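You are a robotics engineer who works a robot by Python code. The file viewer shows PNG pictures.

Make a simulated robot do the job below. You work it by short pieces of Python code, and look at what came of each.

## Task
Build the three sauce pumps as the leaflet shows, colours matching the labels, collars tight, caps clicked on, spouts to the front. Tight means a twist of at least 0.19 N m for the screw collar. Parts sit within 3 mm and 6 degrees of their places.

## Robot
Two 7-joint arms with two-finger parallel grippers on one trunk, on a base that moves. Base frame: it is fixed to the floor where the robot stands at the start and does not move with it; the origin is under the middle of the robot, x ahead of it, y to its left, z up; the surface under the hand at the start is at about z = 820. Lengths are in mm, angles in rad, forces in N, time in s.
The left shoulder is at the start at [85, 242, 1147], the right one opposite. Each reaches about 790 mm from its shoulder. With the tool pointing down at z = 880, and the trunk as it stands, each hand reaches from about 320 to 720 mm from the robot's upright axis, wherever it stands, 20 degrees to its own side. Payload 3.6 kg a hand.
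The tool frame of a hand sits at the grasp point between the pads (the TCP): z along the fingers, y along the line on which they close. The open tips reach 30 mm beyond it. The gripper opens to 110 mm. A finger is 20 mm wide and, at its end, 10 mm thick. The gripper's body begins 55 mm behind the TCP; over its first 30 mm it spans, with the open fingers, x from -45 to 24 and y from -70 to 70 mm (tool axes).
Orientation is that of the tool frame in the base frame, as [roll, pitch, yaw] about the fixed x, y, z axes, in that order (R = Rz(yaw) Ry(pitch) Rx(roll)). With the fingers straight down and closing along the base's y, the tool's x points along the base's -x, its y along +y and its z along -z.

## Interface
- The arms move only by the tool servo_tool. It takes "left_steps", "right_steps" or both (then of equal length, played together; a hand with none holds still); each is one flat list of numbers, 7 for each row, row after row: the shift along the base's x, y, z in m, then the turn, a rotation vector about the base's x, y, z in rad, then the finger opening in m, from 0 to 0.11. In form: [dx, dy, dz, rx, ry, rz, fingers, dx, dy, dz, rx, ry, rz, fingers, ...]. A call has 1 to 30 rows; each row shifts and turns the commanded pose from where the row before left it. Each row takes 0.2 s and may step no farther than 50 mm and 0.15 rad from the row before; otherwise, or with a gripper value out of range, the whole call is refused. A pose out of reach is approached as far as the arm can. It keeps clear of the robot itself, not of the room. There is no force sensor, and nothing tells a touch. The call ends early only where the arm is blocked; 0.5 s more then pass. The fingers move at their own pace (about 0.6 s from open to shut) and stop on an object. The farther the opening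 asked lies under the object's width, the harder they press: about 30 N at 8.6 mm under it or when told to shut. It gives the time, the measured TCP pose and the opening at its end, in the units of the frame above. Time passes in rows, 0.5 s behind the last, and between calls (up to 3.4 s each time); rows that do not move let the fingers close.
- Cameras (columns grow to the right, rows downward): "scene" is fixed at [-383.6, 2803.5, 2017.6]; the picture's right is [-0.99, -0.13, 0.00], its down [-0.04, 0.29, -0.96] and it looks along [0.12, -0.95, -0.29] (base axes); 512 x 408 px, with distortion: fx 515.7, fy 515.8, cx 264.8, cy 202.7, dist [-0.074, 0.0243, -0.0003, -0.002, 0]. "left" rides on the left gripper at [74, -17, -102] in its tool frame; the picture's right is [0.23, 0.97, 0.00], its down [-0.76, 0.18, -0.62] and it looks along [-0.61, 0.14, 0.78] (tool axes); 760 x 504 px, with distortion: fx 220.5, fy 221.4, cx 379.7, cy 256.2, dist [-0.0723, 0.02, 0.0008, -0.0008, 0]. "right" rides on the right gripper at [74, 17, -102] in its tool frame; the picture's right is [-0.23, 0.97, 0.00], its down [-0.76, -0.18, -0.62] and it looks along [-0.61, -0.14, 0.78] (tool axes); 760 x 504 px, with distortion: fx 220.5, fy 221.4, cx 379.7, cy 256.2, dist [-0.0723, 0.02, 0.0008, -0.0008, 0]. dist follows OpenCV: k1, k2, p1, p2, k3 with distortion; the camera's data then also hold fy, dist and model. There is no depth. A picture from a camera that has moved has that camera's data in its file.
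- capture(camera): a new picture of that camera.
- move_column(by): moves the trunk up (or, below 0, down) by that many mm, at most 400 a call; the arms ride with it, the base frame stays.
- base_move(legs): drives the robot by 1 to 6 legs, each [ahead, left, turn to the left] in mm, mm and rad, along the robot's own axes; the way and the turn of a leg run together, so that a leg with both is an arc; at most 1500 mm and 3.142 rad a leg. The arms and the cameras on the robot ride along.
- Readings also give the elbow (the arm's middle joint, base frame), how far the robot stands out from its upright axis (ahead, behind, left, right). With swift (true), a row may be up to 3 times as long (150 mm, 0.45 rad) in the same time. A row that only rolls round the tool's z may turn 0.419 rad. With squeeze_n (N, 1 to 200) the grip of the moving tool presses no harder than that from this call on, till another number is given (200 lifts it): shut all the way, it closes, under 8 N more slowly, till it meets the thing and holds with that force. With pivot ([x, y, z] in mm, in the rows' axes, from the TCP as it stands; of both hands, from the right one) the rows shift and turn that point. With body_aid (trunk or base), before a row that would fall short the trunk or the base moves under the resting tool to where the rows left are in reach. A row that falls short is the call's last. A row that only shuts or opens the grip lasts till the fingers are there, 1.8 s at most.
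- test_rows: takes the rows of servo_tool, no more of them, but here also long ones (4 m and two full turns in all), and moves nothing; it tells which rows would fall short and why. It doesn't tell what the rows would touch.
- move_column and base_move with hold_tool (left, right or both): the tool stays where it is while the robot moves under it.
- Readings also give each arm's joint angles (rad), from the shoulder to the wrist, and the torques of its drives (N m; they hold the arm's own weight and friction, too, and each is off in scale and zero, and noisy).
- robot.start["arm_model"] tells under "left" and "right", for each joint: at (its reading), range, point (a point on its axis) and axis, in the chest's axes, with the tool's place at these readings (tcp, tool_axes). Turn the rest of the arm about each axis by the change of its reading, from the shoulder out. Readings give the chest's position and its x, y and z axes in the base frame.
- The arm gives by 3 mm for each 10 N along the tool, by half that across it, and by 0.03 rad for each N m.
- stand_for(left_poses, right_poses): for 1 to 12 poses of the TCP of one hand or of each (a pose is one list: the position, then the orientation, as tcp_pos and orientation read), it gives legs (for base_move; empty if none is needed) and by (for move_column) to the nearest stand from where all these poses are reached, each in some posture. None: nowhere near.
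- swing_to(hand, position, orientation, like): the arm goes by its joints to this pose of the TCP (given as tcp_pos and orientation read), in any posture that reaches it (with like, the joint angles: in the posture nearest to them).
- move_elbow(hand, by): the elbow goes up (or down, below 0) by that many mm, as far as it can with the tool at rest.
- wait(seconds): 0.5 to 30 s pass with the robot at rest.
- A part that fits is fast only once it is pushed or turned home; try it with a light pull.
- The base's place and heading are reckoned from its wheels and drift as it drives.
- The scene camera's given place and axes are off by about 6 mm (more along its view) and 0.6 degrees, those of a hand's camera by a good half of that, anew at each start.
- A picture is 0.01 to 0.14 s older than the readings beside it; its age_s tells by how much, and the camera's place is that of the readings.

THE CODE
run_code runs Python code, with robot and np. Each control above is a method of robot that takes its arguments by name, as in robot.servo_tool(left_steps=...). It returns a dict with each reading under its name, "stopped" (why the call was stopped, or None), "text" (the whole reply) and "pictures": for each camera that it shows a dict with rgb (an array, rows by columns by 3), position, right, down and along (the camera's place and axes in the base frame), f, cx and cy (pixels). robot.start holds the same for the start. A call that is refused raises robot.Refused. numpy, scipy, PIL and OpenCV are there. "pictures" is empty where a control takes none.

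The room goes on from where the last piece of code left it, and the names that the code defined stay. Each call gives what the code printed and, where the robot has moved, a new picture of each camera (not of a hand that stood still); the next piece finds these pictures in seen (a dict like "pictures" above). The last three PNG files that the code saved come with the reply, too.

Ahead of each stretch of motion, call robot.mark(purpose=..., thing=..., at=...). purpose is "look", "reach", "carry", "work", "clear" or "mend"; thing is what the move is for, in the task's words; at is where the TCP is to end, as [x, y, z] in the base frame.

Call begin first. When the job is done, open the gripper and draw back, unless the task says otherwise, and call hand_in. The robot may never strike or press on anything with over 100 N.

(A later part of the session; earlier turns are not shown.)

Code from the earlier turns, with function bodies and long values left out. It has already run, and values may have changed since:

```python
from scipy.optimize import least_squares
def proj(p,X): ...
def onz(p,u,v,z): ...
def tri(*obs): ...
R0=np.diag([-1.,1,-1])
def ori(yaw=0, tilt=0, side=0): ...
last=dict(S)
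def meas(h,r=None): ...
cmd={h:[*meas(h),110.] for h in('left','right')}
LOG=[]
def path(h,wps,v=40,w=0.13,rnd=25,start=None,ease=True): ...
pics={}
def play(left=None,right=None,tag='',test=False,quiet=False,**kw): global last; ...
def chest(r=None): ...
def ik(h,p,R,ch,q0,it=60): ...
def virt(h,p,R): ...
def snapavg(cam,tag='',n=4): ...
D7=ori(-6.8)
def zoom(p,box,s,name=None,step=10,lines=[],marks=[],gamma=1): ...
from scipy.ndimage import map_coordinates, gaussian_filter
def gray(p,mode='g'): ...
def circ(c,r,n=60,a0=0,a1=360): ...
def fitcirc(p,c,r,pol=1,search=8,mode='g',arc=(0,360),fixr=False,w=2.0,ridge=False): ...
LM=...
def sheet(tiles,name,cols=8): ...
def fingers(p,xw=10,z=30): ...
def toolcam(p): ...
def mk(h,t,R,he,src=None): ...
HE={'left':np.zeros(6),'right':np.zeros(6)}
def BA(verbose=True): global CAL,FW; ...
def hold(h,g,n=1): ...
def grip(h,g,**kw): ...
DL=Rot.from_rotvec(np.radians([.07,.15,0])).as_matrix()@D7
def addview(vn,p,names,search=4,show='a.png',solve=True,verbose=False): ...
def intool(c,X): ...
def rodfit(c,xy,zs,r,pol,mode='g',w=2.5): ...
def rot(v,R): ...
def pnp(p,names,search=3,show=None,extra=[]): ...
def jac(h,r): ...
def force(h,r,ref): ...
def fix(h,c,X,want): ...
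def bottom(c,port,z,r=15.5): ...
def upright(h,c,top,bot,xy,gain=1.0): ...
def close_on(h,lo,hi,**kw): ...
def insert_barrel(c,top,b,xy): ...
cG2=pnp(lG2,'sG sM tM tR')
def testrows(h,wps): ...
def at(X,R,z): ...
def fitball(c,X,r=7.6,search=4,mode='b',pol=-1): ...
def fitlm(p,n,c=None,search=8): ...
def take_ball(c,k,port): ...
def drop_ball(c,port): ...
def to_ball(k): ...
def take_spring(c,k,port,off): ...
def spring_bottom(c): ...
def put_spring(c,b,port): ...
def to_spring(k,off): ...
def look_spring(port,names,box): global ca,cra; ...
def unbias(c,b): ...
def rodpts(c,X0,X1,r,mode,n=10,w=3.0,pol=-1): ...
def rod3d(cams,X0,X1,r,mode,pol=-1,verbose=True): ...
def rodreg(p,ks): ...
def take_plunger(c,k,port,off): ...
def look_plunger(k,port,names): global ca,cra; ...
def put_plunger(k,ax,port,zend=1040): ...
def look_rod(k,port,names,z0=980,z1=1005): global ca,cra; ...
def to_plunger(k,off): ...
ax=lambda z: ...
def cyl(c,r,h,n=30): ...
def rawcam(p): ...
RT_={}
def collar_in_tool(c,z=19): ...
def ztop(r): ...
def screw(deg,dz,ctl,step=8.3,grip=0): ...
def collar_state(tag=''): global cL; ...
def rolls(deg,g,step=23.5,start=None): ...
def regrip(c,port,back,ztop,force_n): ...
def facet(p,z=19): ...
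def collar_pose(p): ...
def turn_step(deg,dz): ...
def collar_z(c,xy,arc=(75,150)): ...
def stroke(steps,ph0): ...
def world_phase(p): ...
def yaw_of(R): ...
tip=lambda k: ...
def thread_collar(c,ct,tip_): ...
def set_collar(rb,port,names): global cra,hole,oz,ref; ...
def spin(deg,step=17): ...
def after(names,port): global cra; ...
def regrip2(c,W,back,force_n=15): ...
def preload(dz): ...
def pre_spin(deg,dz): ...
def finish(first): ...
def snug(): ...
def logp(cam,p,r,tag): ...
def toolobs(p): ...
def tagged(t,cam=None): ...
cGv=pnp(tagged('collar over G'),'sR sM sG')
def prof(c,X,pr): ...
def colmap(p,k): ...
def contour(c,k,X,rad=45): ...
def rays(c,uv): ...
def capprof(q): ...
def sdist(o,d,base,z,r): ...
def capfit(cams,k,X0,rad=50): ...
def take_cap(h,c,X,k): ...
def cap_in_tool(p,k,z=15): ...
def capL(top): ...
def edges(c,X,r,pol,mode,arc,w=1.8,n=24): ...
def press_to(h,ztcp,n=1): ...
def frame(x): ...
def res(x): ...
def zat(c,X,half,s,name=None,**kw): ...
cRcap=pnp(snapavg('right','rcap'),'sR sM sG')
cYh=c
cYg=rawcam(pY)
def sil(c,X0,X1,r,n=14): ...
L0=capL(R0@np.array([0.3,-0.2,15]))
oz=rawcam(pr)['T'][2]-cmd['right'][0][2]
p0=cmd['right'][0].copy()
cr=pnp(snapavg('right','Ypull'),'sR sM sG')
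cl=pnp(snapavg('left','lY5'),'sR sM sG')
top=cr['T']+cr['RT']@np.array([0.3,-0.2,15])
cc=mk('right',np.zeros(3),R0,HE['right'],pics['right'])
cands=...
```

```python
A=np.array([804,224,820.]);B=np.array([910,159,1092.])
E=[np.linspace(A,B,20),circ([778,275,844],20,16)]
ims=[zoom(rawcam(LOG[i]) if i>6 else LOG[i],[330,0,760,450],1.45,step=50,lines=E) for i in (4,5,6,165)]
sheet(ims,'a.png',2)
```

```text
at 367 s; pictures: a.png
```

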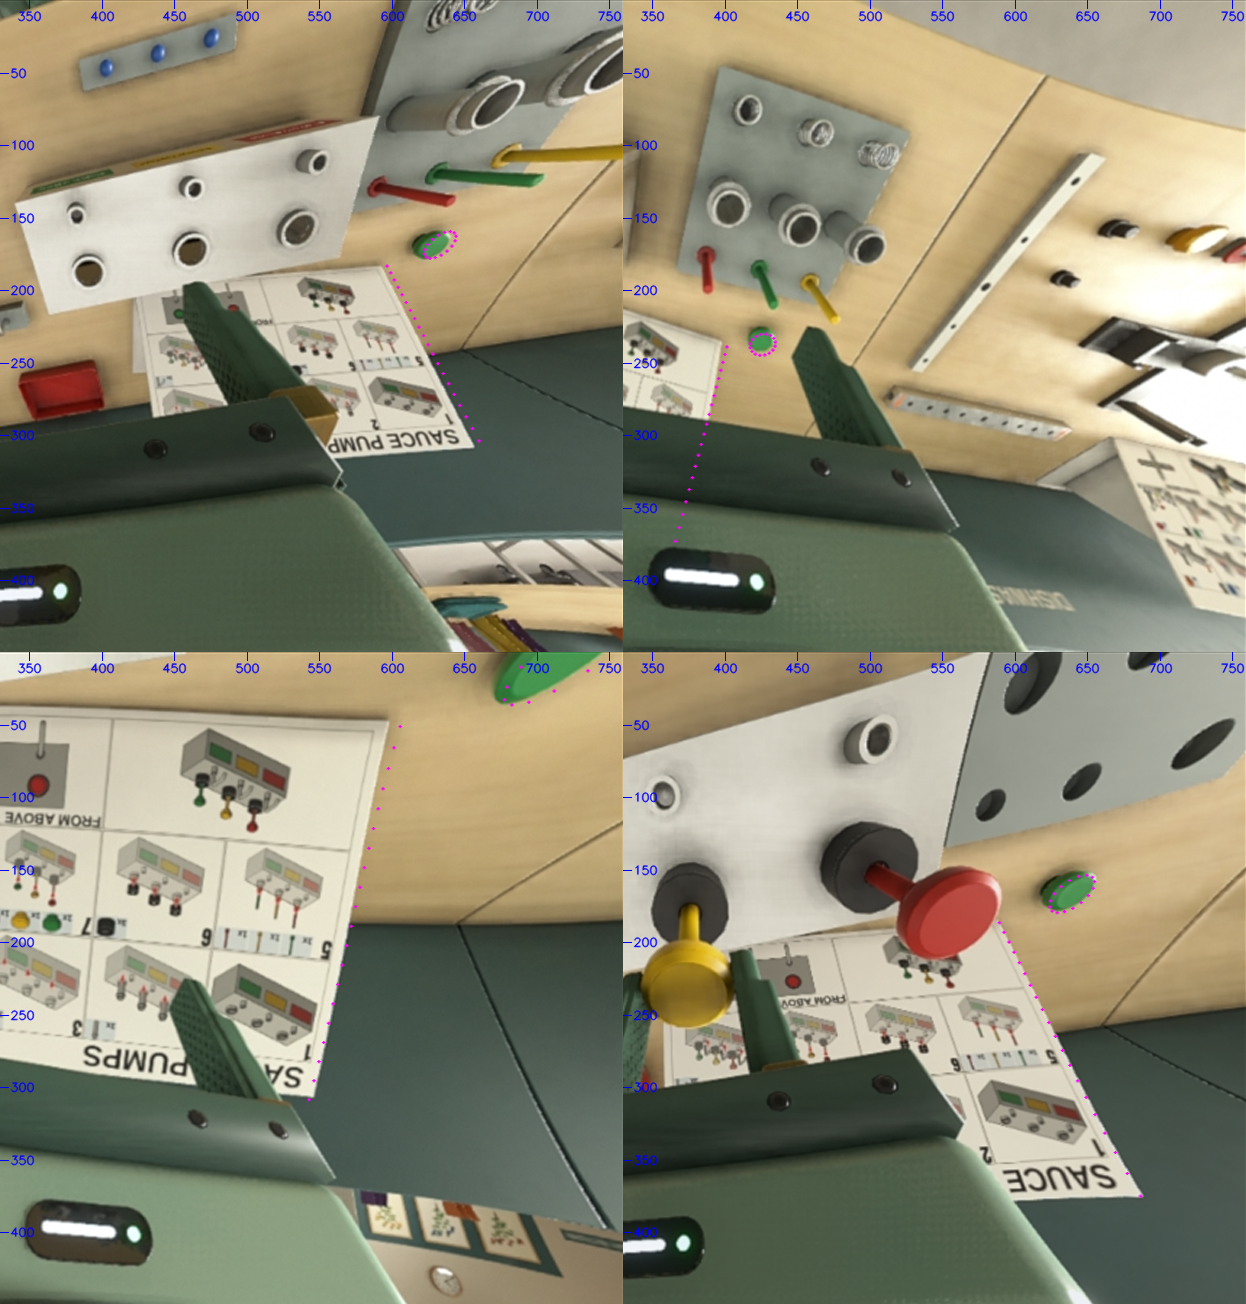

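```python
p0=cmd['right'][0].copy();Rr=cmd['right'][1]
robot.mark(purpose='work',thing='yellow cap',at=[615,-122,1073])
r=play(right=path('right',[(np.r_[p0[:2],1071.5-oz],None,0)],v=12),quiet=True)
robot.mark(purpose='clear',thing='yellow cap',at=[570,-440,1085])
r=play(right=hold('right',54),quiet=True);print('gap',r['right_finger_gap']);assert r['right_finger_gap']>48
SB2=(np.array([570,-440,1085.]),ori(-7,0,15))
sr=path('right',[(np.r_[p0[:2],1120],Rr,54),([590,-290,1112],ori(-7,0,6),50),(SB2[0],SB2[1],40)],v=38,rnd=20)
r=play(right=sr,quiet=True)
cl=pnp(snapavg('left','lY6'),'sR sM sG')
cSB=pnp(snapavg('right','SB2'),'sM sG')
sheet([zat(cl,[622,-60,1040],75,8,lines=capL(np.array([631,3,1059.5]))+capL(np.array([614.5,-122.3,1059.5])))],'a.png',1)
```

```text
gap 54.7
 pnp left T [ 548.45  240.17 1084.19] T-cmd [ 0.95 -1.23 -0.81] rot-cmd [-0.14 -0.11  0.1 ] n 3 res [0.7 0.1 0.5]
 pnp right T [ 575.87 -403.12 1090.72] T-cmd [ 5.87 36.88  5.72] rot-cmd [-2.21  0.17 -0.08] n 2 res [0.1 0.9]
at 372 s; pictures: scene, right, a.png
```

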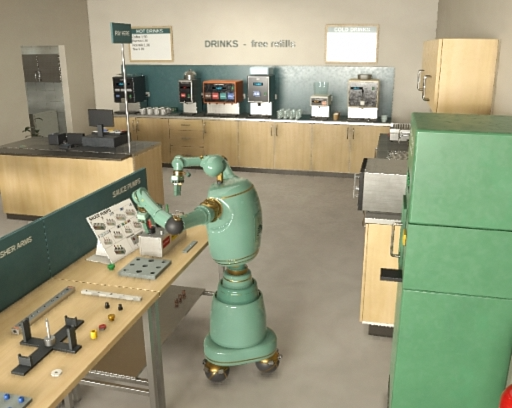

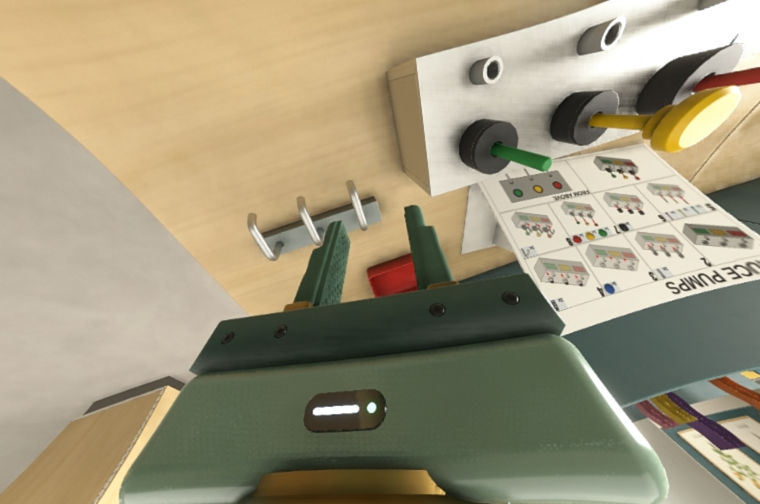

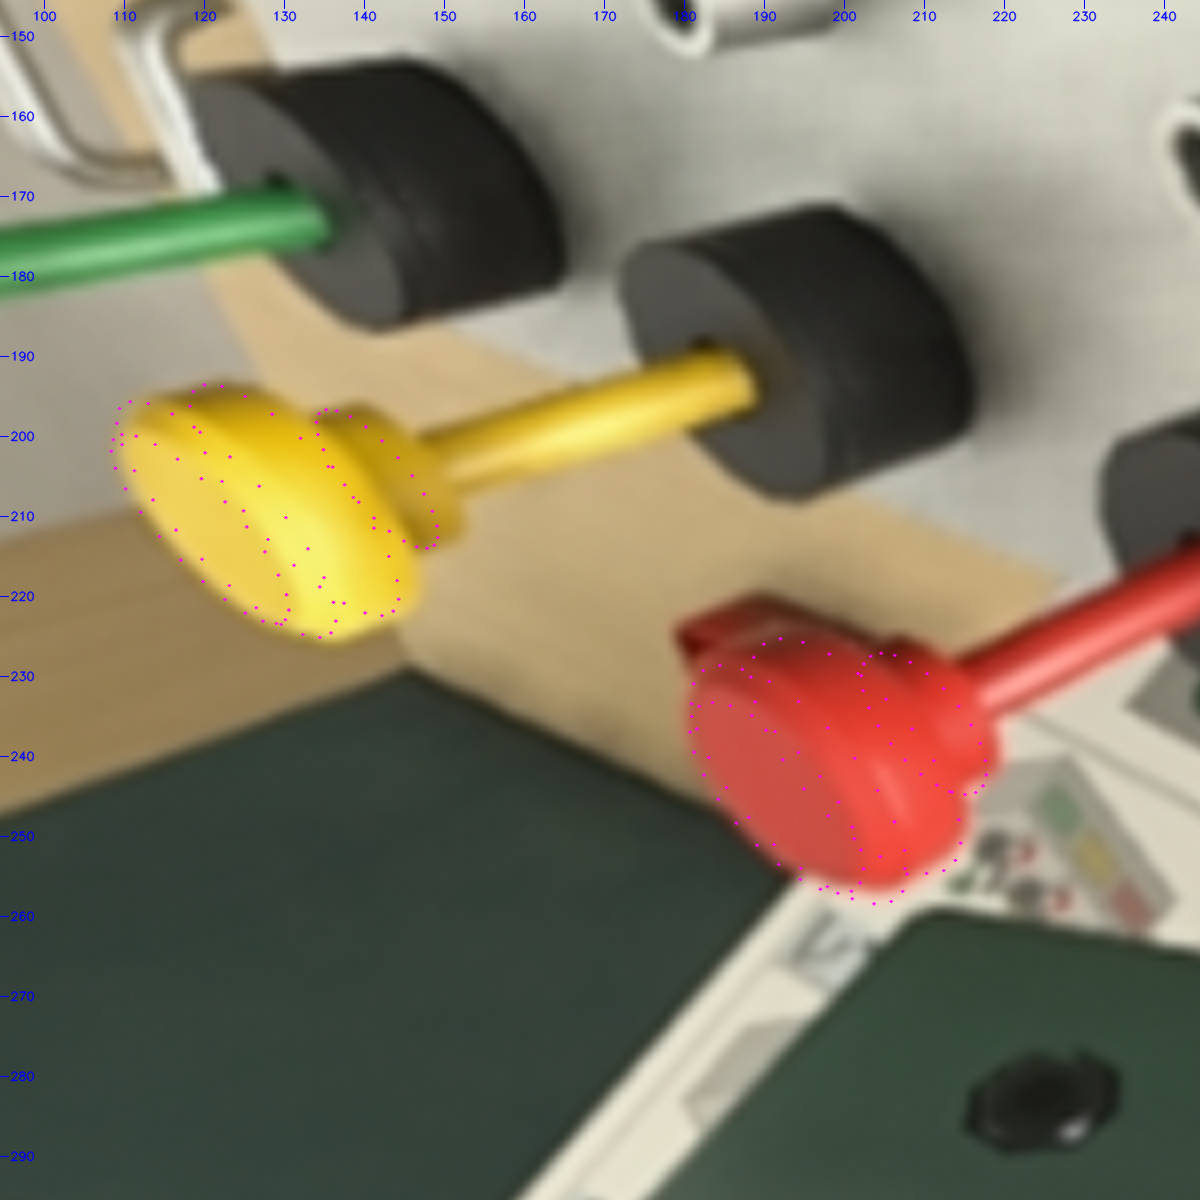

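```python
cmd['right'][:2]=meas('right',last);cmd['right'][2]=41.3
pics['right']['cmd']=[np.array(x) for x in cmd['right']]
cSB=pnp(pics['right'],'sM sG')
vR=[cl]+[pnp(tagged(t),'sR sM sG') for t in('hover Y','Ypress','Ypull')]
vY=[cl,cSB]
def hullpts(c,top,sh):
    r0,r1,z1,z2=sh
    P=np.vstack([circ(top,r0,90),circ(top-[0,0,z1],r1,90),circ(top-[0,0,z2],r1,90)]);uv=proj(c,P)
    from scipy.spatial import ConvexHull
    H=ConvexHull(uv).vertices;q=uv[H];t=np.roll(q,-1,0)-np.roll(q,1,0);n=np.c_[t[:,1],-t[:,0]];n/=np.linalg.norm(n,axis=1)[:,None]
    return H,q,n
def capfit(views,top,mode,sh=(16.4,20.6,3.5,12.5),free=False):
    x=np.r_[top,sh].astype(float)
    for it in range(4):
        ob=[]
        for c in views:
            H,q,n=hullpts(c,x[:3],x[3:]);t=np.arange(-3.3,3.31,.1);S=q[:,None]+n[:,None]*t[None,:,None]
            pr_=map_coordinates(gray(c,mode),[S[...,1],S[...,0]],order=3,mode='nearest');g=pr_[:,:-6]-pr_[:,6:];k=g.argmax(1);st=g.max(1)
            ok=(k>0)&(k<g.shape[1]-1)&(st>.45*np.median(st))&(q[:,0]<755)
            ob.append((c,H[ok],(q+n*t[3:-3][k][:,None])[ok],n[ok]))
        def f(y):
            P=np.vstack([circ(y[:3],y[3],90),circ(y[:3]-[0,0,y[5]],y[4],90),circ(y[:3]-[0,0,y[6]],y[4],90)])
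            return np.concatenate([((proj(c,P[H])-e)*n).sum(1) for c,H,e,n in ob]+[(y[3:]-sh)*(1 if free else 100)])
        s=least_squares(f,x,loss='soft_l1',f_scale=.3);x=s.x
    return x,np.sqrt(np.mean(s.fun**2))
xr,e=capfit(vR,[631,3,1059],'r',free=True);print(xr,e)
xy_,e=capfit(vY,[614.5,-122.3,1057.5],'y',sh=tuple(xr[3:]));print(xy_,e)
def hl(x): return [circ(x[:3],x[3],24),circ(x[:3]-[0,0,x[5]],x[4],24),circ(x[:3]-[0,0,x[6]],x[4],24)]
sheet([zat(vR[0],xr[:3]-[0,0,10],30,10,lines=hl(xr)),zat(vR[1],xr[:3]-[0,0,10],60,5,lines=hl(xr)),zat(vY[0],xy_[:3]-[0,0,10],30,10,lines=hl(xy_)),zat(vY[1],xy_[:3]-[0,0,10],60,5,lines=hl(xy_))],'a.png',2)
```

```text
 pnp right T [ 575.87 -403.12 1090.72] T-cmd [ 0.97 -2.22 -0.48] rot-cmd [-0.08  0.08  0.01] n 2 res [0.1 0.9]
 pnp right T [ 616.96 -121.85 1091.07] T-cmd [ 4.16 -0.45 -1.93] rot-cmd [0.1  0.13 0.03] n 3 res [0.6 0.4 1.4]
 pnp right T [ 614.49 -122.41 1071.88] T-cmd [ 2.09 -1.01 13.47] rot-cmd [ 0.23 -0.61 -0.11] n 3 res [0.6 0.2 0.9]
 pnp right T [ 614.88 -122.23 1092.8 ] T-cmd [ 2.48 -0.83 -1.61] rot-cmd [ 0.26 -0.29  0.02] n 3 res [0.7 0.2 1.4]
[ 630.79    2.03 1058.7    16.85   20.65    3.99   13.49] 0.6856280176260828
[ 615.05 -122.15 1058.26   16.85   20.65    3.99   13.49] 0.6018274154445244
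at 372 s; pictures: a.png
```

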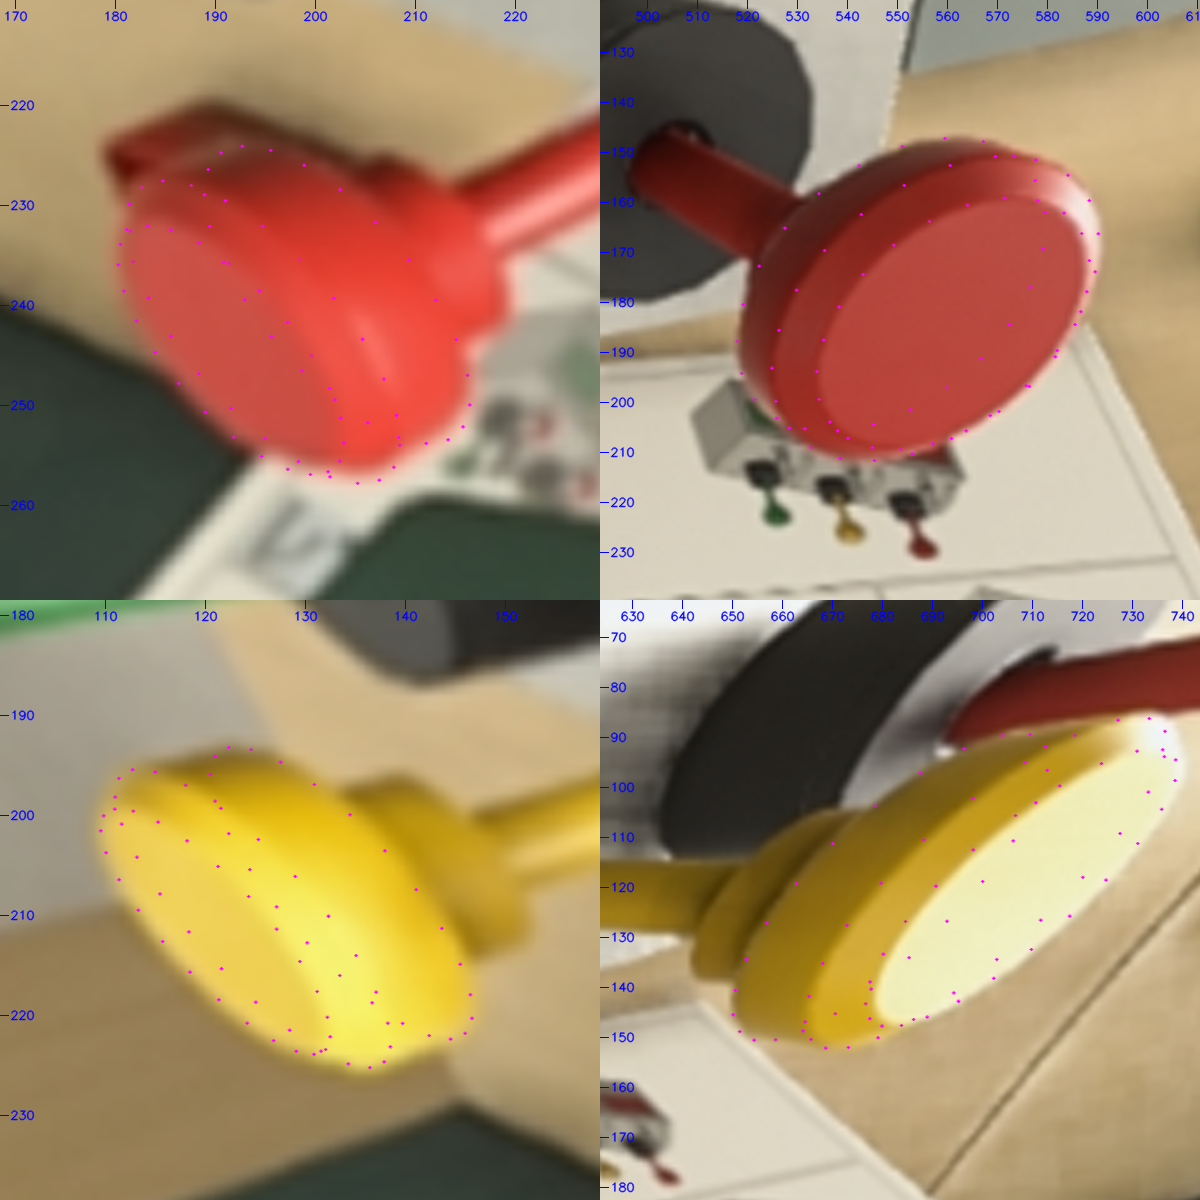

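```python
robot.mark(purpose='reach',thing='green cap',at=[778,275,859])
r=play(left=path('left',[([740,282,975],ori(-10,0,-3),54),([777,277,925],ori(-10),54),([778,276,885],ori(-10),54)],v=38,rnd=25))
print([l for l in r['text'].split('\n') if 'reach' in l])
c=rawcam(snapavg('left','above G'))
x,e=capfit([c],[778.1,275,844.5],'gr',sh=tuple(xr[3:]));print(x,e,intool(c,x[:3]))
X,rr,e=fitcirc(c,[778.1,275,844],16.3,-1,6,'g');print(X,rr,e,intool(c,X),c['T']-cmd['left'][0])
sheet([zat(c,X,50,6,lines=hl(x)),zat(c,X,50,6,lines=capL(X))],'a.png',2)
```

```text
t=375.6 left tcp [777.8 276.4 883. ] err [-0.2  0.4 -2. ] rot [-0.3  -0.18 -0.  ] gap 54.6 j [ 1.54  0.75 -1.4   0.94  2.   -1.8   0.68] tq [17.91  1.38  5.81 -0.28  0.1   0.17  0.08]
[]
[778.22 277.4  840.82  16.85  20.65   3.99  13.49] 1.0992733121134883 [ 1.15  3.24 42.16]
[772.41 279.26 844.  ] 17.650204426849744 0.9279111941081666 [ 7.19  4.03 38.95] [ 0.66 -1.75 -2.  ]
at 376 s; pictures: scene, left, a.png
```

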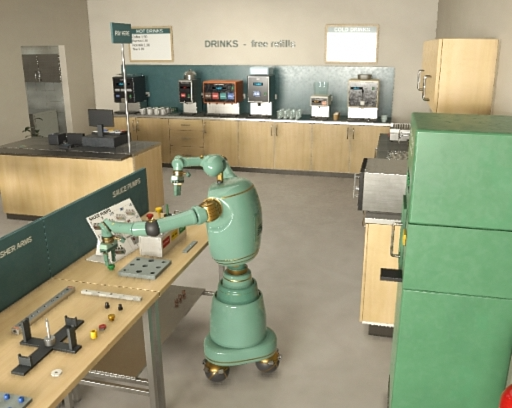

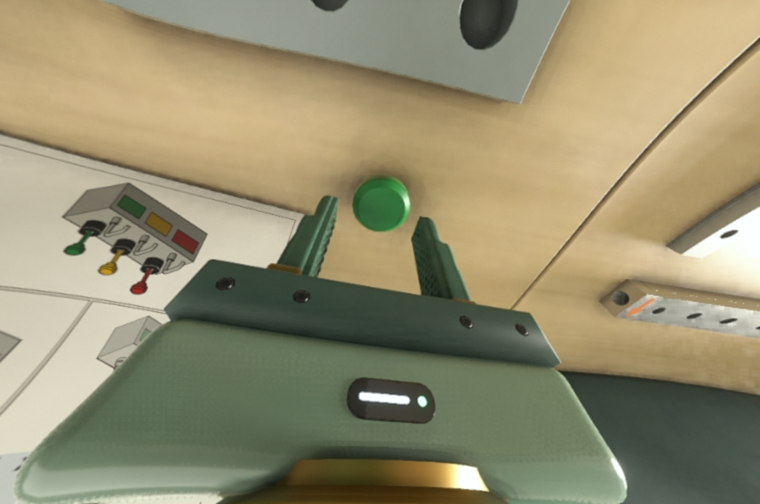

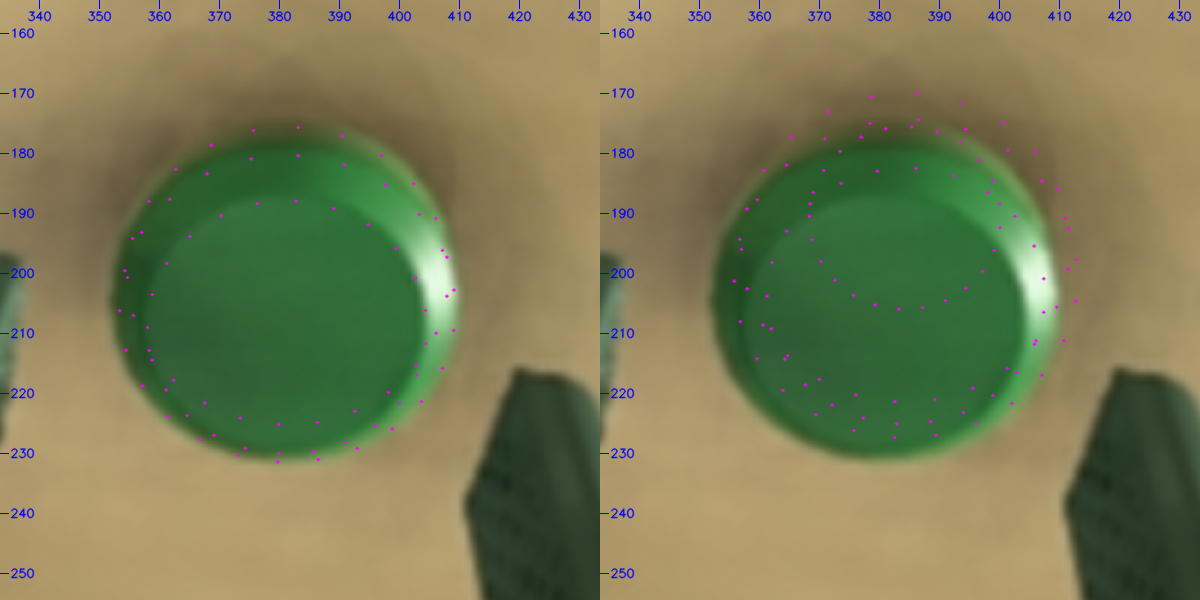

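```python
print('yellow hover',capfit([cYh],[598.3,-659.4,844.5],'y',sh=tuple(xr[3:])))
c['_neg']=-gray(c,'g')
c['_rr']=-gaussian_filter(c['rgb'][...,0].astype(float),.4)
for m in('neg','rr'):
    x2,e=capfit([c],[777,277.2,844.5],m,sh=tuple(xr[3:]));print(m,x2,e)
X=c['position']+(x2[:3]-c['position'])*(844.5-c['position'][2])/(x2[2]-c['position'][2]);print(X,intool(c,X))
zat(c,X,50,8,'a.png',lines=hl(np.r_[X,xr[3:]]));None
```

```text
yellow hover (array([ 598.59, -660.02,  844.21,   16.85,   20.65,    3.99,   13.49]), np.float64(0.5647478509488763))
neg [783.24 275.41 832.13  16.85  20.65   3.99  13.49] 0.8043101712184957
rr [780.42 276.43 837.23  16.85  20.65   3.99  13.49] 0.9187227777430753
[776.65 276.31 844.5 ] [ 2.49  1.86 38.48]
at 376 s; pictures: a.png
```

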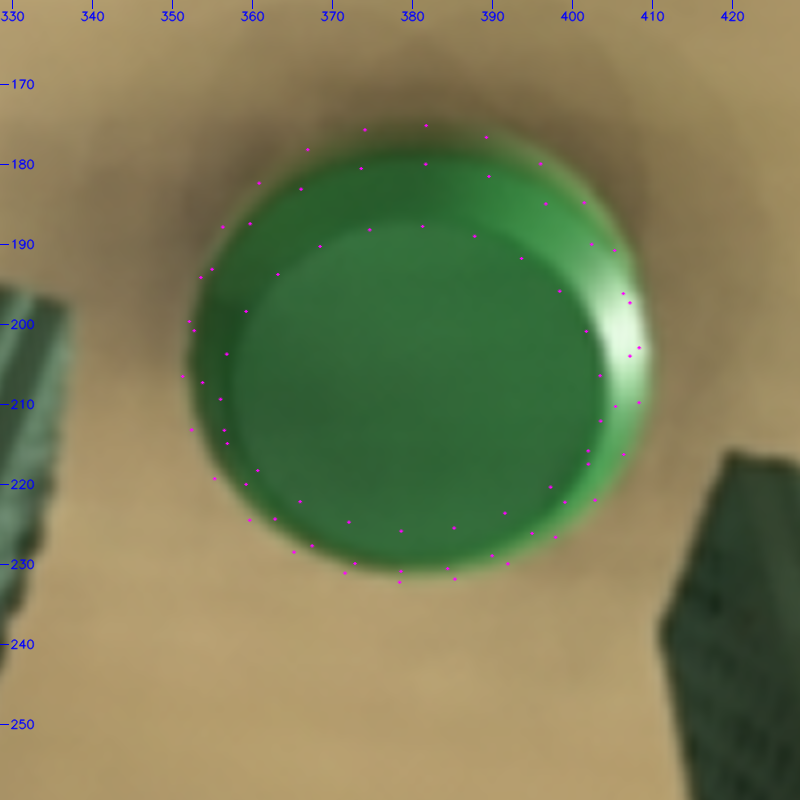

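```python
take_cap('left',c,np.array([776.4,276.9,844.3]),'G')
pG=snapavg('left','held G')
cc=mk('left',np.zeros(3),R0,HE['left'],pG)
x,e=capfit([cc],[0,0,-15],'gr',sh=tuple(xr[3:]));print(R0.T@x[:3],e)
zat(cc,[0,0,-20],40,10,'a.png',lines=hl(np.r_[0,0,-15,xr[3:]]))
p0=cmd['left'][0].copy()
wG=[(p0+[-3,0,80],ori(-10),0),([700,215,1085],ori(-9),0),([655,100,1128],ori(-8),0),([610,-150,1128],D7,0),([601,-225,1112],D7,0),([600,-245,1094],D7,0)]
print(testrows('left',[(w[0],w[1]) for w in wG]+[([600,-245,1056],D7)]))
```

```text
t=377.7 left tcp [777.  280.8 860.2] err [ 1.31  2.07 -1.1 ] rot [-0.34 -0.06 -0.12] gap 40.5 j [ 1.49  0.74 -1.39  0.91  1.96 -1.75  0.63] tq [17.23  1.89  5.33 -0.41  0.09  0.2   0.1 ]
[ 0.49  0.78 16.06] 0.8744042991457007
every row is in reach
at 378 s; pictures: scene, left, a.png
```

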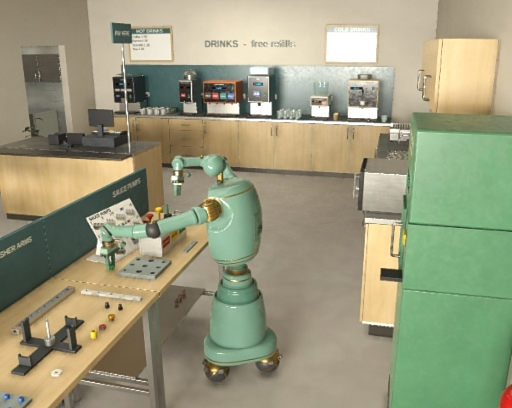

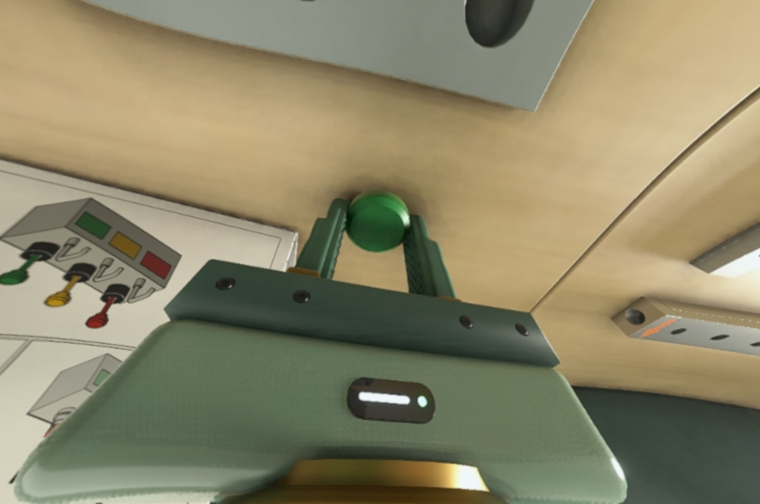

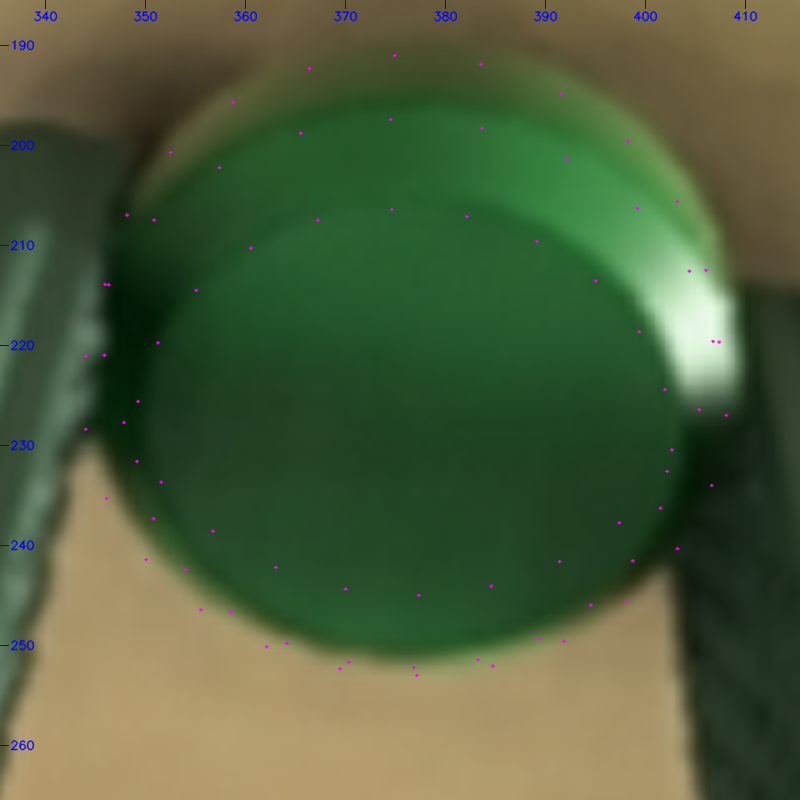

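```python
robot.mark(purpose='carry',thing='green cap',at=[600,-245,1075])
r=play(left=path('left',wG,v=40,rnd=22));print([l for l in r['text'].split('\n') if 'reach' in l])
pl=snapavg('left','hover G');cl=pnp(pl,'sR sM sG');cr=pnp(snapavg('right','rG5'),'sM sG')
cc=mk('left',np.zeros(3),R0,HE['left'],pl)
x,e=capfit([cc],[0,0,-15],'gr',sh=tuple(xr[3:]));print(R0.T@x[:3],e)
RT_['G']=rod3d([cl,cr],np.array([600,-245,985.]),np.array([600,-245,1008.]),5.7,'gr')
top=cl['T']+cl['RT']@np.array([0.9,0.75,15]);print('cap top',top)
X0=np.array([*RT_['G'][0][:2],980]);X1=np.array([*RT_['G'][1][:2],1043])
def hs(top): return hl(np.r_[top,xr[3:]])+[circ(top-[0,0,25],13,24)]
sheet([zat(cl,[600,-245,1040],50,6,lines=hs(top)+sil(cl,X0,X1,5.7)),zat(cr,[600,-245,1040],50,6,lines=hs(top)+sil(cr,X0,X1,5.7))],'a.png',2)
```

```text
t=382.7 left tcp [ 601.6 -245.4 1091.6] err [ 1.6 -0.4 -2.4] rot [ 0.15 -0.02 -0.22] gap 40.5 j [ 2.09 -0.3  -1.6   0.84  2.61 -2.08  1.85] tq [15.33  4.16  4.67 -2.78  0.07  0.23  0.1 ]
[]
 pnp left T [ 601.73 -247.78 1091.76] T-cmd [ 1.73 -2.78 -2.24] rot-cmd [ 0.12 -0.   -0.27] n 3 res [0.4 0.  0.6]
 pnp right T [ 576.06 -403.87 1090.12] T-cmd [ 1.16 -2.97 -1.08] rot-cmd [-0.07  0.16  0.01] n 2 res [0.2 0.7]
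[ 0.11  0.82 16.08] 0.9888318662519892
 rod [ 600.33 -244.53  985.  ] [ 600.42 -244.5  1008.  ] r [np.float64(6.2), np.float64(5.85)] rms 0.06 20
cap top [ 600.93 -246.89 1076.76]
at 383 s; pictures: scene, left, a.png
```

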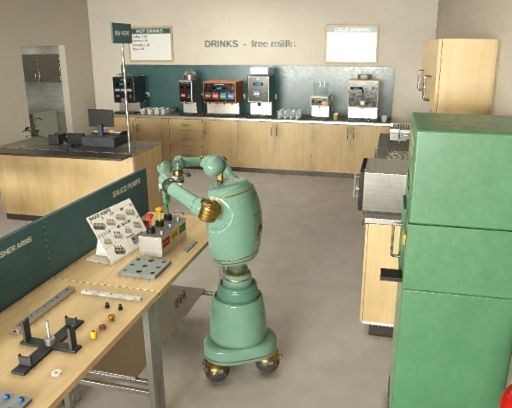

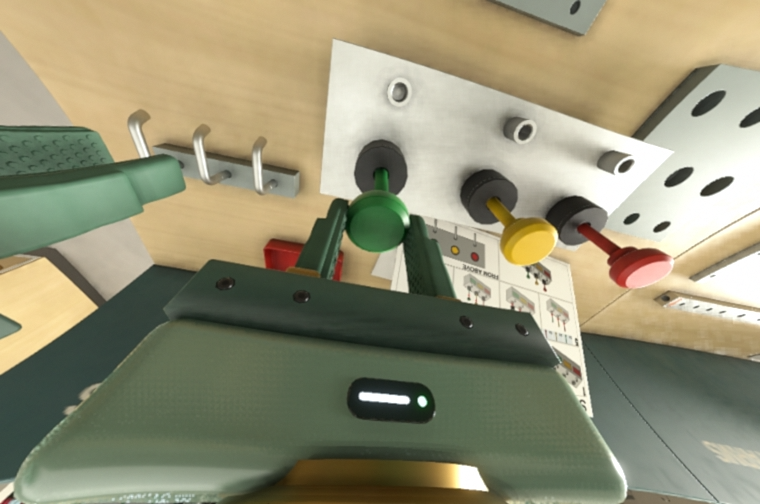

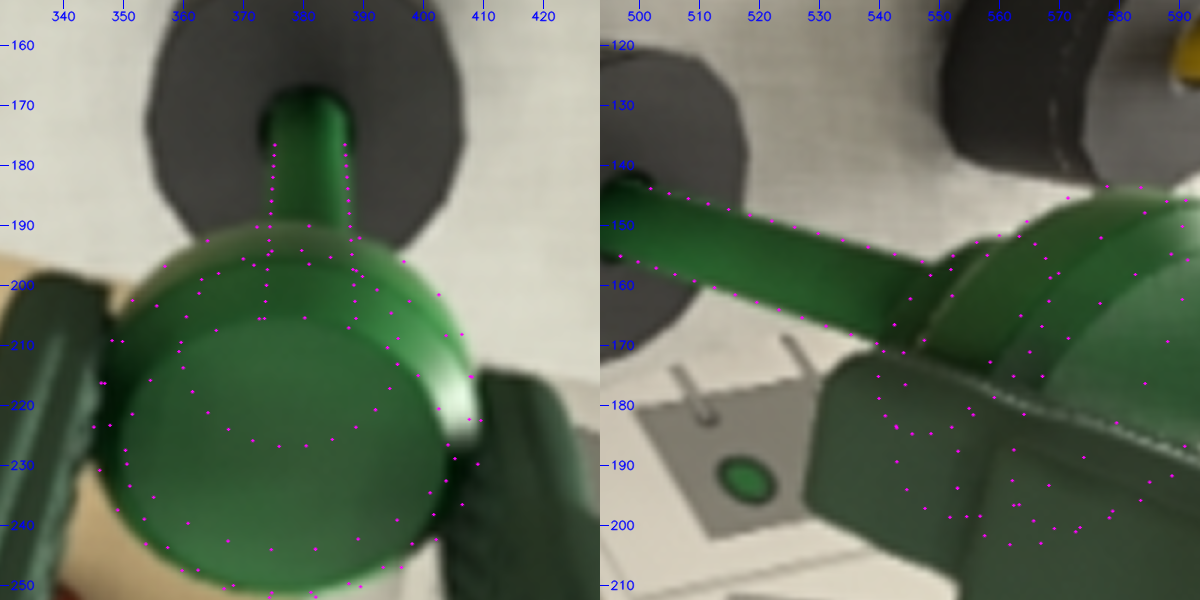

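```python
ref=last;oz=rawcam(pl)['T'][2]-cmd['left'][0][2];print(oz)
robot.mark(purpose='work',thing='green cap',at=[600,-245,1073])
p0=cmd['left'][0].copy();q=p0+[-0.7,2.3,-3]
r=play(left=path('left',[(q,None,0)],v=7),quiet=True)
pl=snapavg('left');cl=pnp(pl,'sR sM sG');top=cl['T']+cl['RT']@np.array([0.7,0.75,15]);print('cap top',top)
d=np.r_[np.array([600.4,-244.5])-top[:2],0];print(d);assert np.abs(d).max()<2
ref=last
r=play(left=path('left',[(q+d*0.8+[0,0,-3],None,0),(np.r_[(q+d*.8)[:2],1075-oz],None,0)],v=6,rnd=1),quiet=True)
cl=pnp(snapavg('left'),'sR sM sG');print(force('left',r,ref)[:3]);cr=pnp(snapavg('right','rG6'),'sM sG')
top=cl['T']+cl['RT']@np.array([0.7,0.75,15]);print('cap top',top)
sheet([zat(cl,[600,-245,1040],50,6,lines=hs(top)+sil(cl,X0,X1,5.7)),zat(cr,[600,-245,1040],50,6,lines=hs(top)+sil(cr,X0,X1,5.7))],'a.png',2)
```

```text
-2.3591959578102433
 pnp left T [ 600.14 -245.79 1089.57] T-cmd [ 0.84 -3.09 -1.43] rot-cmd [ 0.07 -0.04 -0.24] n 3 res [0.4 0.4 0.6]
cap top [ 599.55 -244.94 1074.57]
[0.85 0.44 0.  ]
 pnp left T [ 600.47 -244.66 1075.57] T-cmd [ 0.49 -2.31 -1.79] rot-cmd [ 0.15  0.05 -0.21] n 3 res [0.4 0.4 0.9]
[-0.62 -0.15  1.14]
 pnp right T [ 576.25 -403.96 1090.06] T-cmd [ 1.35 -3.06 -1.14] rot-cmd [-0.06  0.16  0.01] n 2 res [0.3 0.6]
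cap top [ 599.86 -243.79 1060.58]
at 385 s; pictures: scene, left, a.png
```

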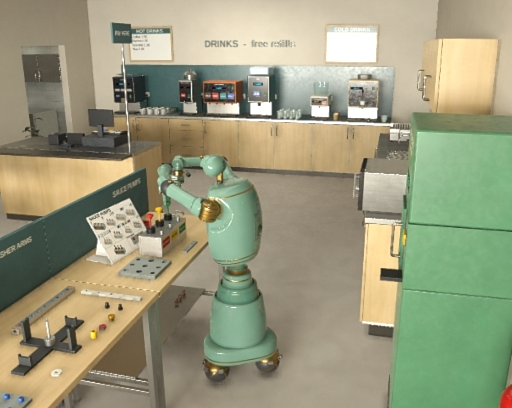

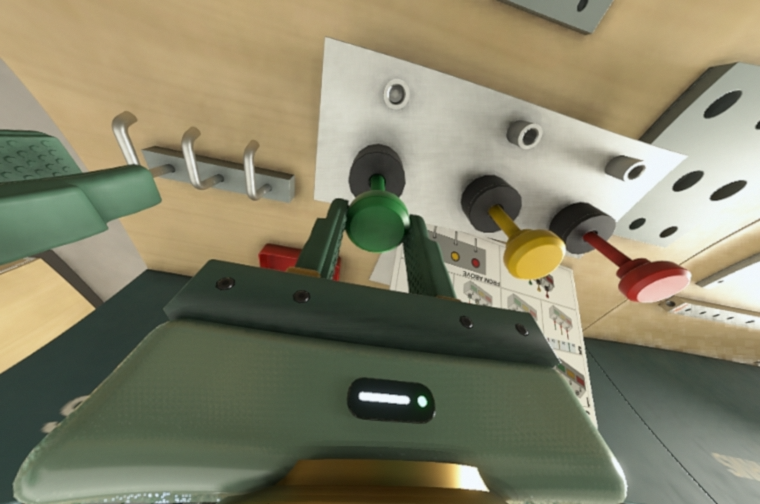

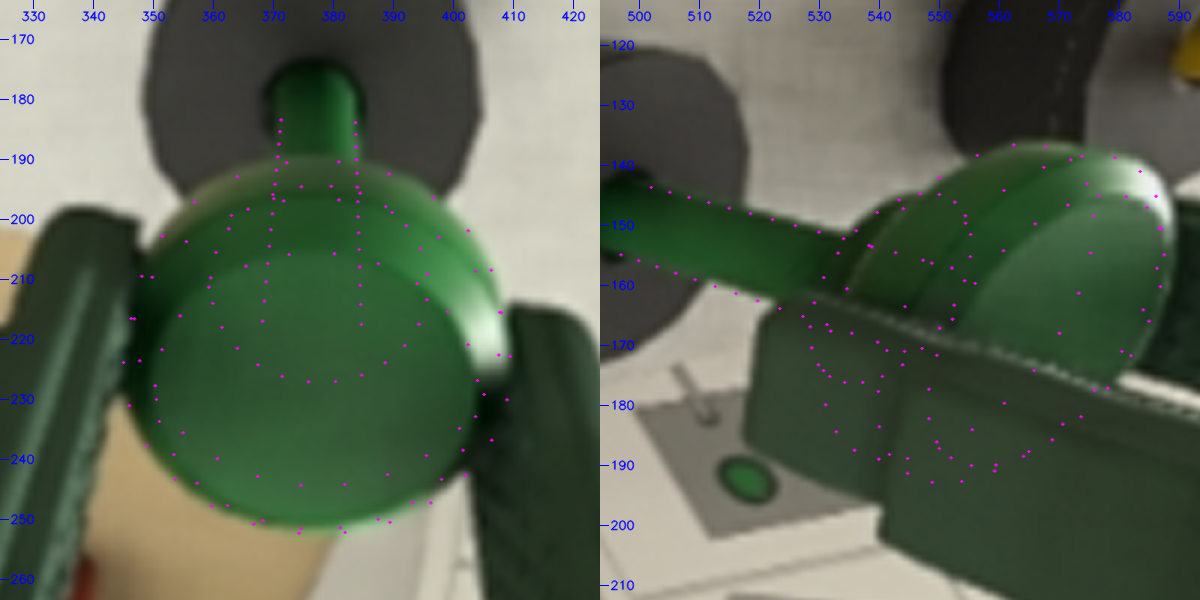

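```python
ref=last
press_to('left',1058,5)
cl=pnp(snapavg('left','Gpress'),'sR sM sG');cr=pnp(snapavg('right','rG7'),'sM sG')
top=cl['T']+cl['RT']@np.array([0.7,0.75,15]);print('cap top',top)
sheet([zat(cl,[600,-245,1040],50,6,lines=hs(top)+sil(cl,X0,X1,5.7)),zat(cr,[600,-245,1040],50,6,lines=hs(top)+sil(cr,X0,X1,5.7))],'a.png',2)
```

```text
aim 1058.0 at 1073.4 xy [ 600.17 -243.77] F [ -2.45   3.2  -33.21] gap 40.5
 pnp left T [ 599.91 -244.36 1073.01] T-cmd [-0.07 -2.02 12.65] rot-cmd [-0.61 -0.37 -0.2 ] n 3 res [0.6 0.1 0.8]
 pnp right T [ 574.87 -404.03 1091.4 ] T-cmd [-0.03 -3.13  0.2 ] rot-cmd [-0.14  0.08  0.04] n 2 res [0.3 1.2]
cap top [ 599.4  -243.69 1058.  ]
at 386 s; pictures: scene, a.png
```

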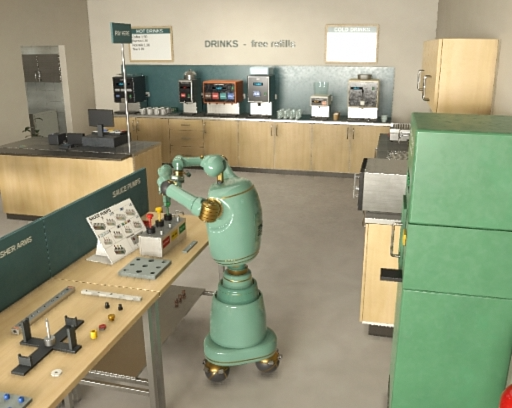

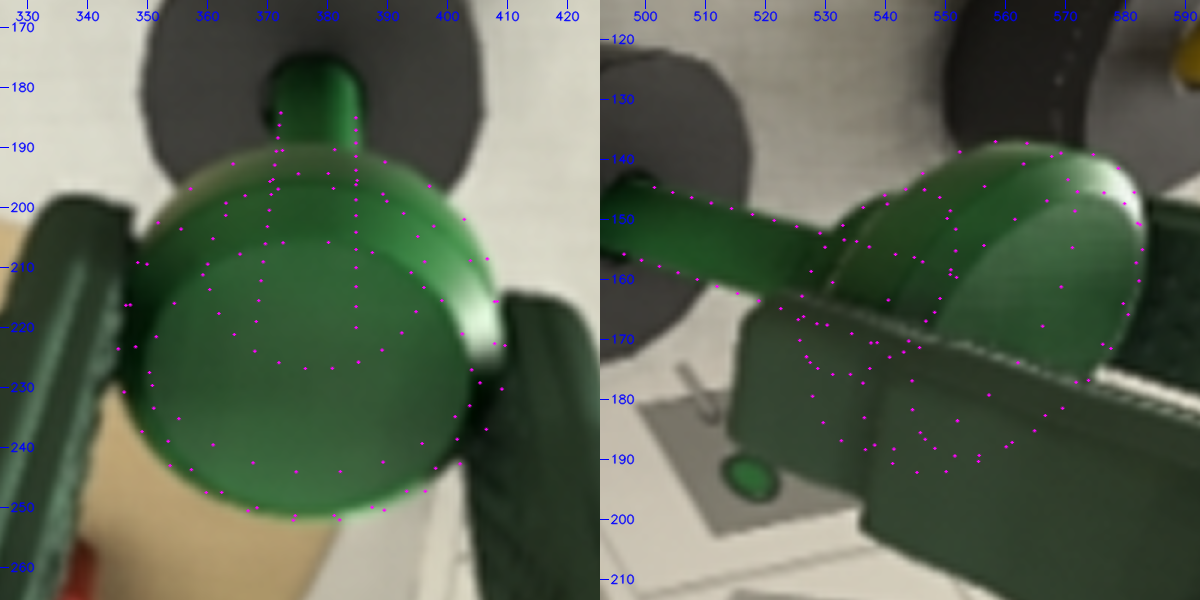

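```python
robot.mark(purpose='work',thing='green cap',at=[600,-245,1099])
p0=cmd['left'][0].copy()
r=play(left=path('left',[(np.r_[p0[:2],1099.5-oz],None,0)],v=14),quiet=True)
cl=pnp(snapavg('left','Gpull'),'sR sM sG');cr=pnp(snapavg('right','rG8'),'sM sG')
top=cl['T']+cl['RT']@np.array([0.7,0.75,15]);print('cap top',top,force('left',r,ref)[:3])
sheet([zat(cr,[600,-245,1045],37.5,8,gamma=.7),zat(cr,[600,-245,1045],37.5,8,gamma=.7,lines=hs(top)+[circ([600.3,-244.5,1043],5.7,20)])],'a.png',2)
```

```text
pnp left T [ 600.55 -244.4  1099.26] T-cmd [ 0.57 -2.05 -2.6 ] rot-cmd [-0.34  0.04 -0.25] n 3 res [0.7 0.6 0.6]
 pnp right T [ 576.51 -403.75 1090.26] T-cmd [ 1.61 -2.85 -0.94] rot-cmd [-0.08  0.13  0.05] n 2 res [0.2 0.9]
cap top [ 599.94 -243.66 1084.26] [-2.27  4.44 -2.3 ]
at 387 s; pictures: scene, left, a.png
```

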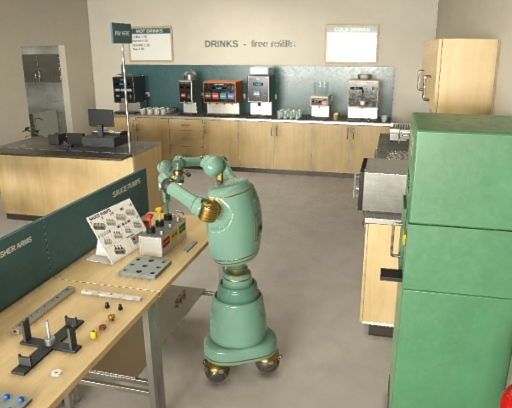

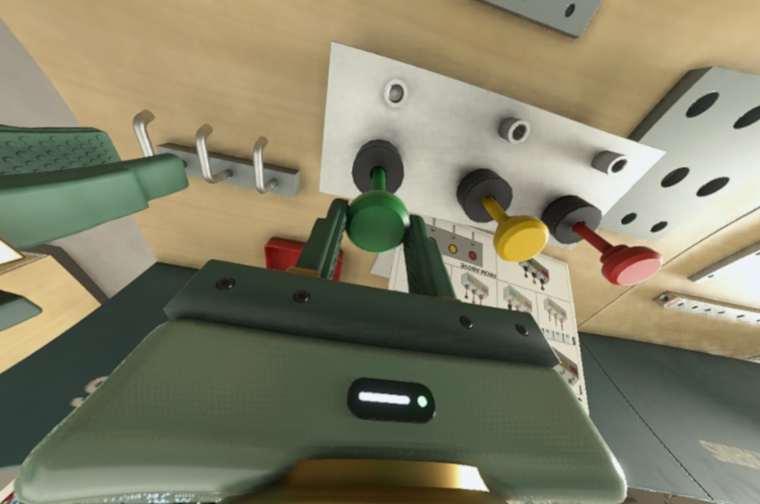

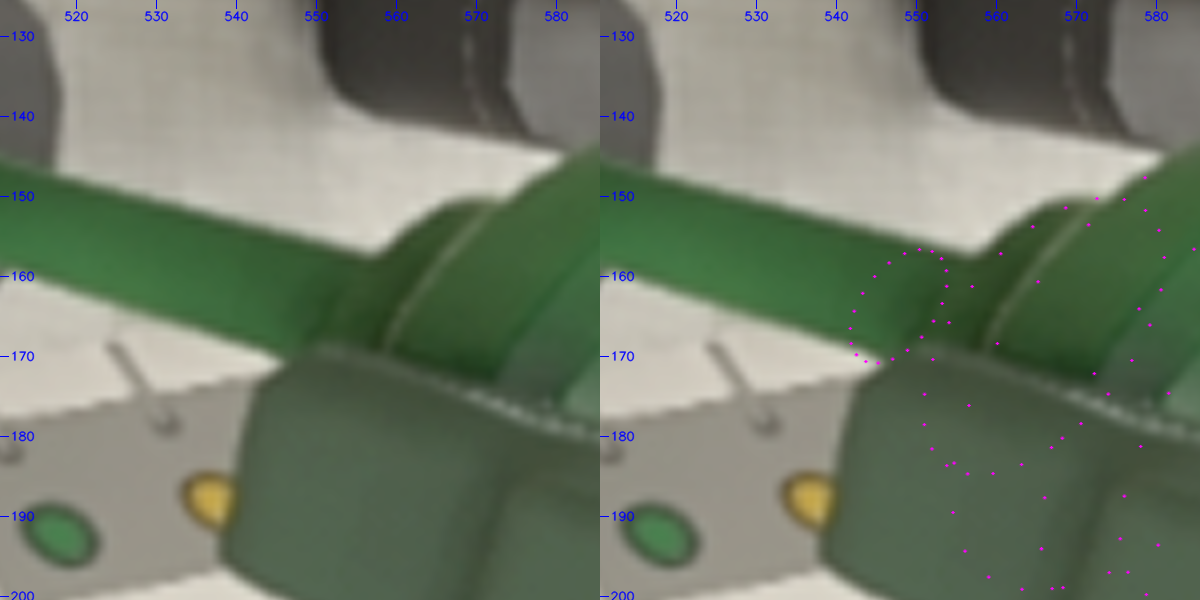

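```python
vS=[cl,cr,cYh,cYg,cG2,cGv]
sheet([zat(cl,[650,-490,880],90,3.4,step=20),zat(cr,[650,-490,880],90,3.4,step=20),zoom(cYh,[420,0,640,220],612/220,step=20),zoom(cYg,[440,0,740,300],612/300,step=20)],'a.png',2)
zoom(pG,[0,180,200,340],6,'b.png',step=20);None
```

```text
at 387 s; pictures: a.png, b.png
```

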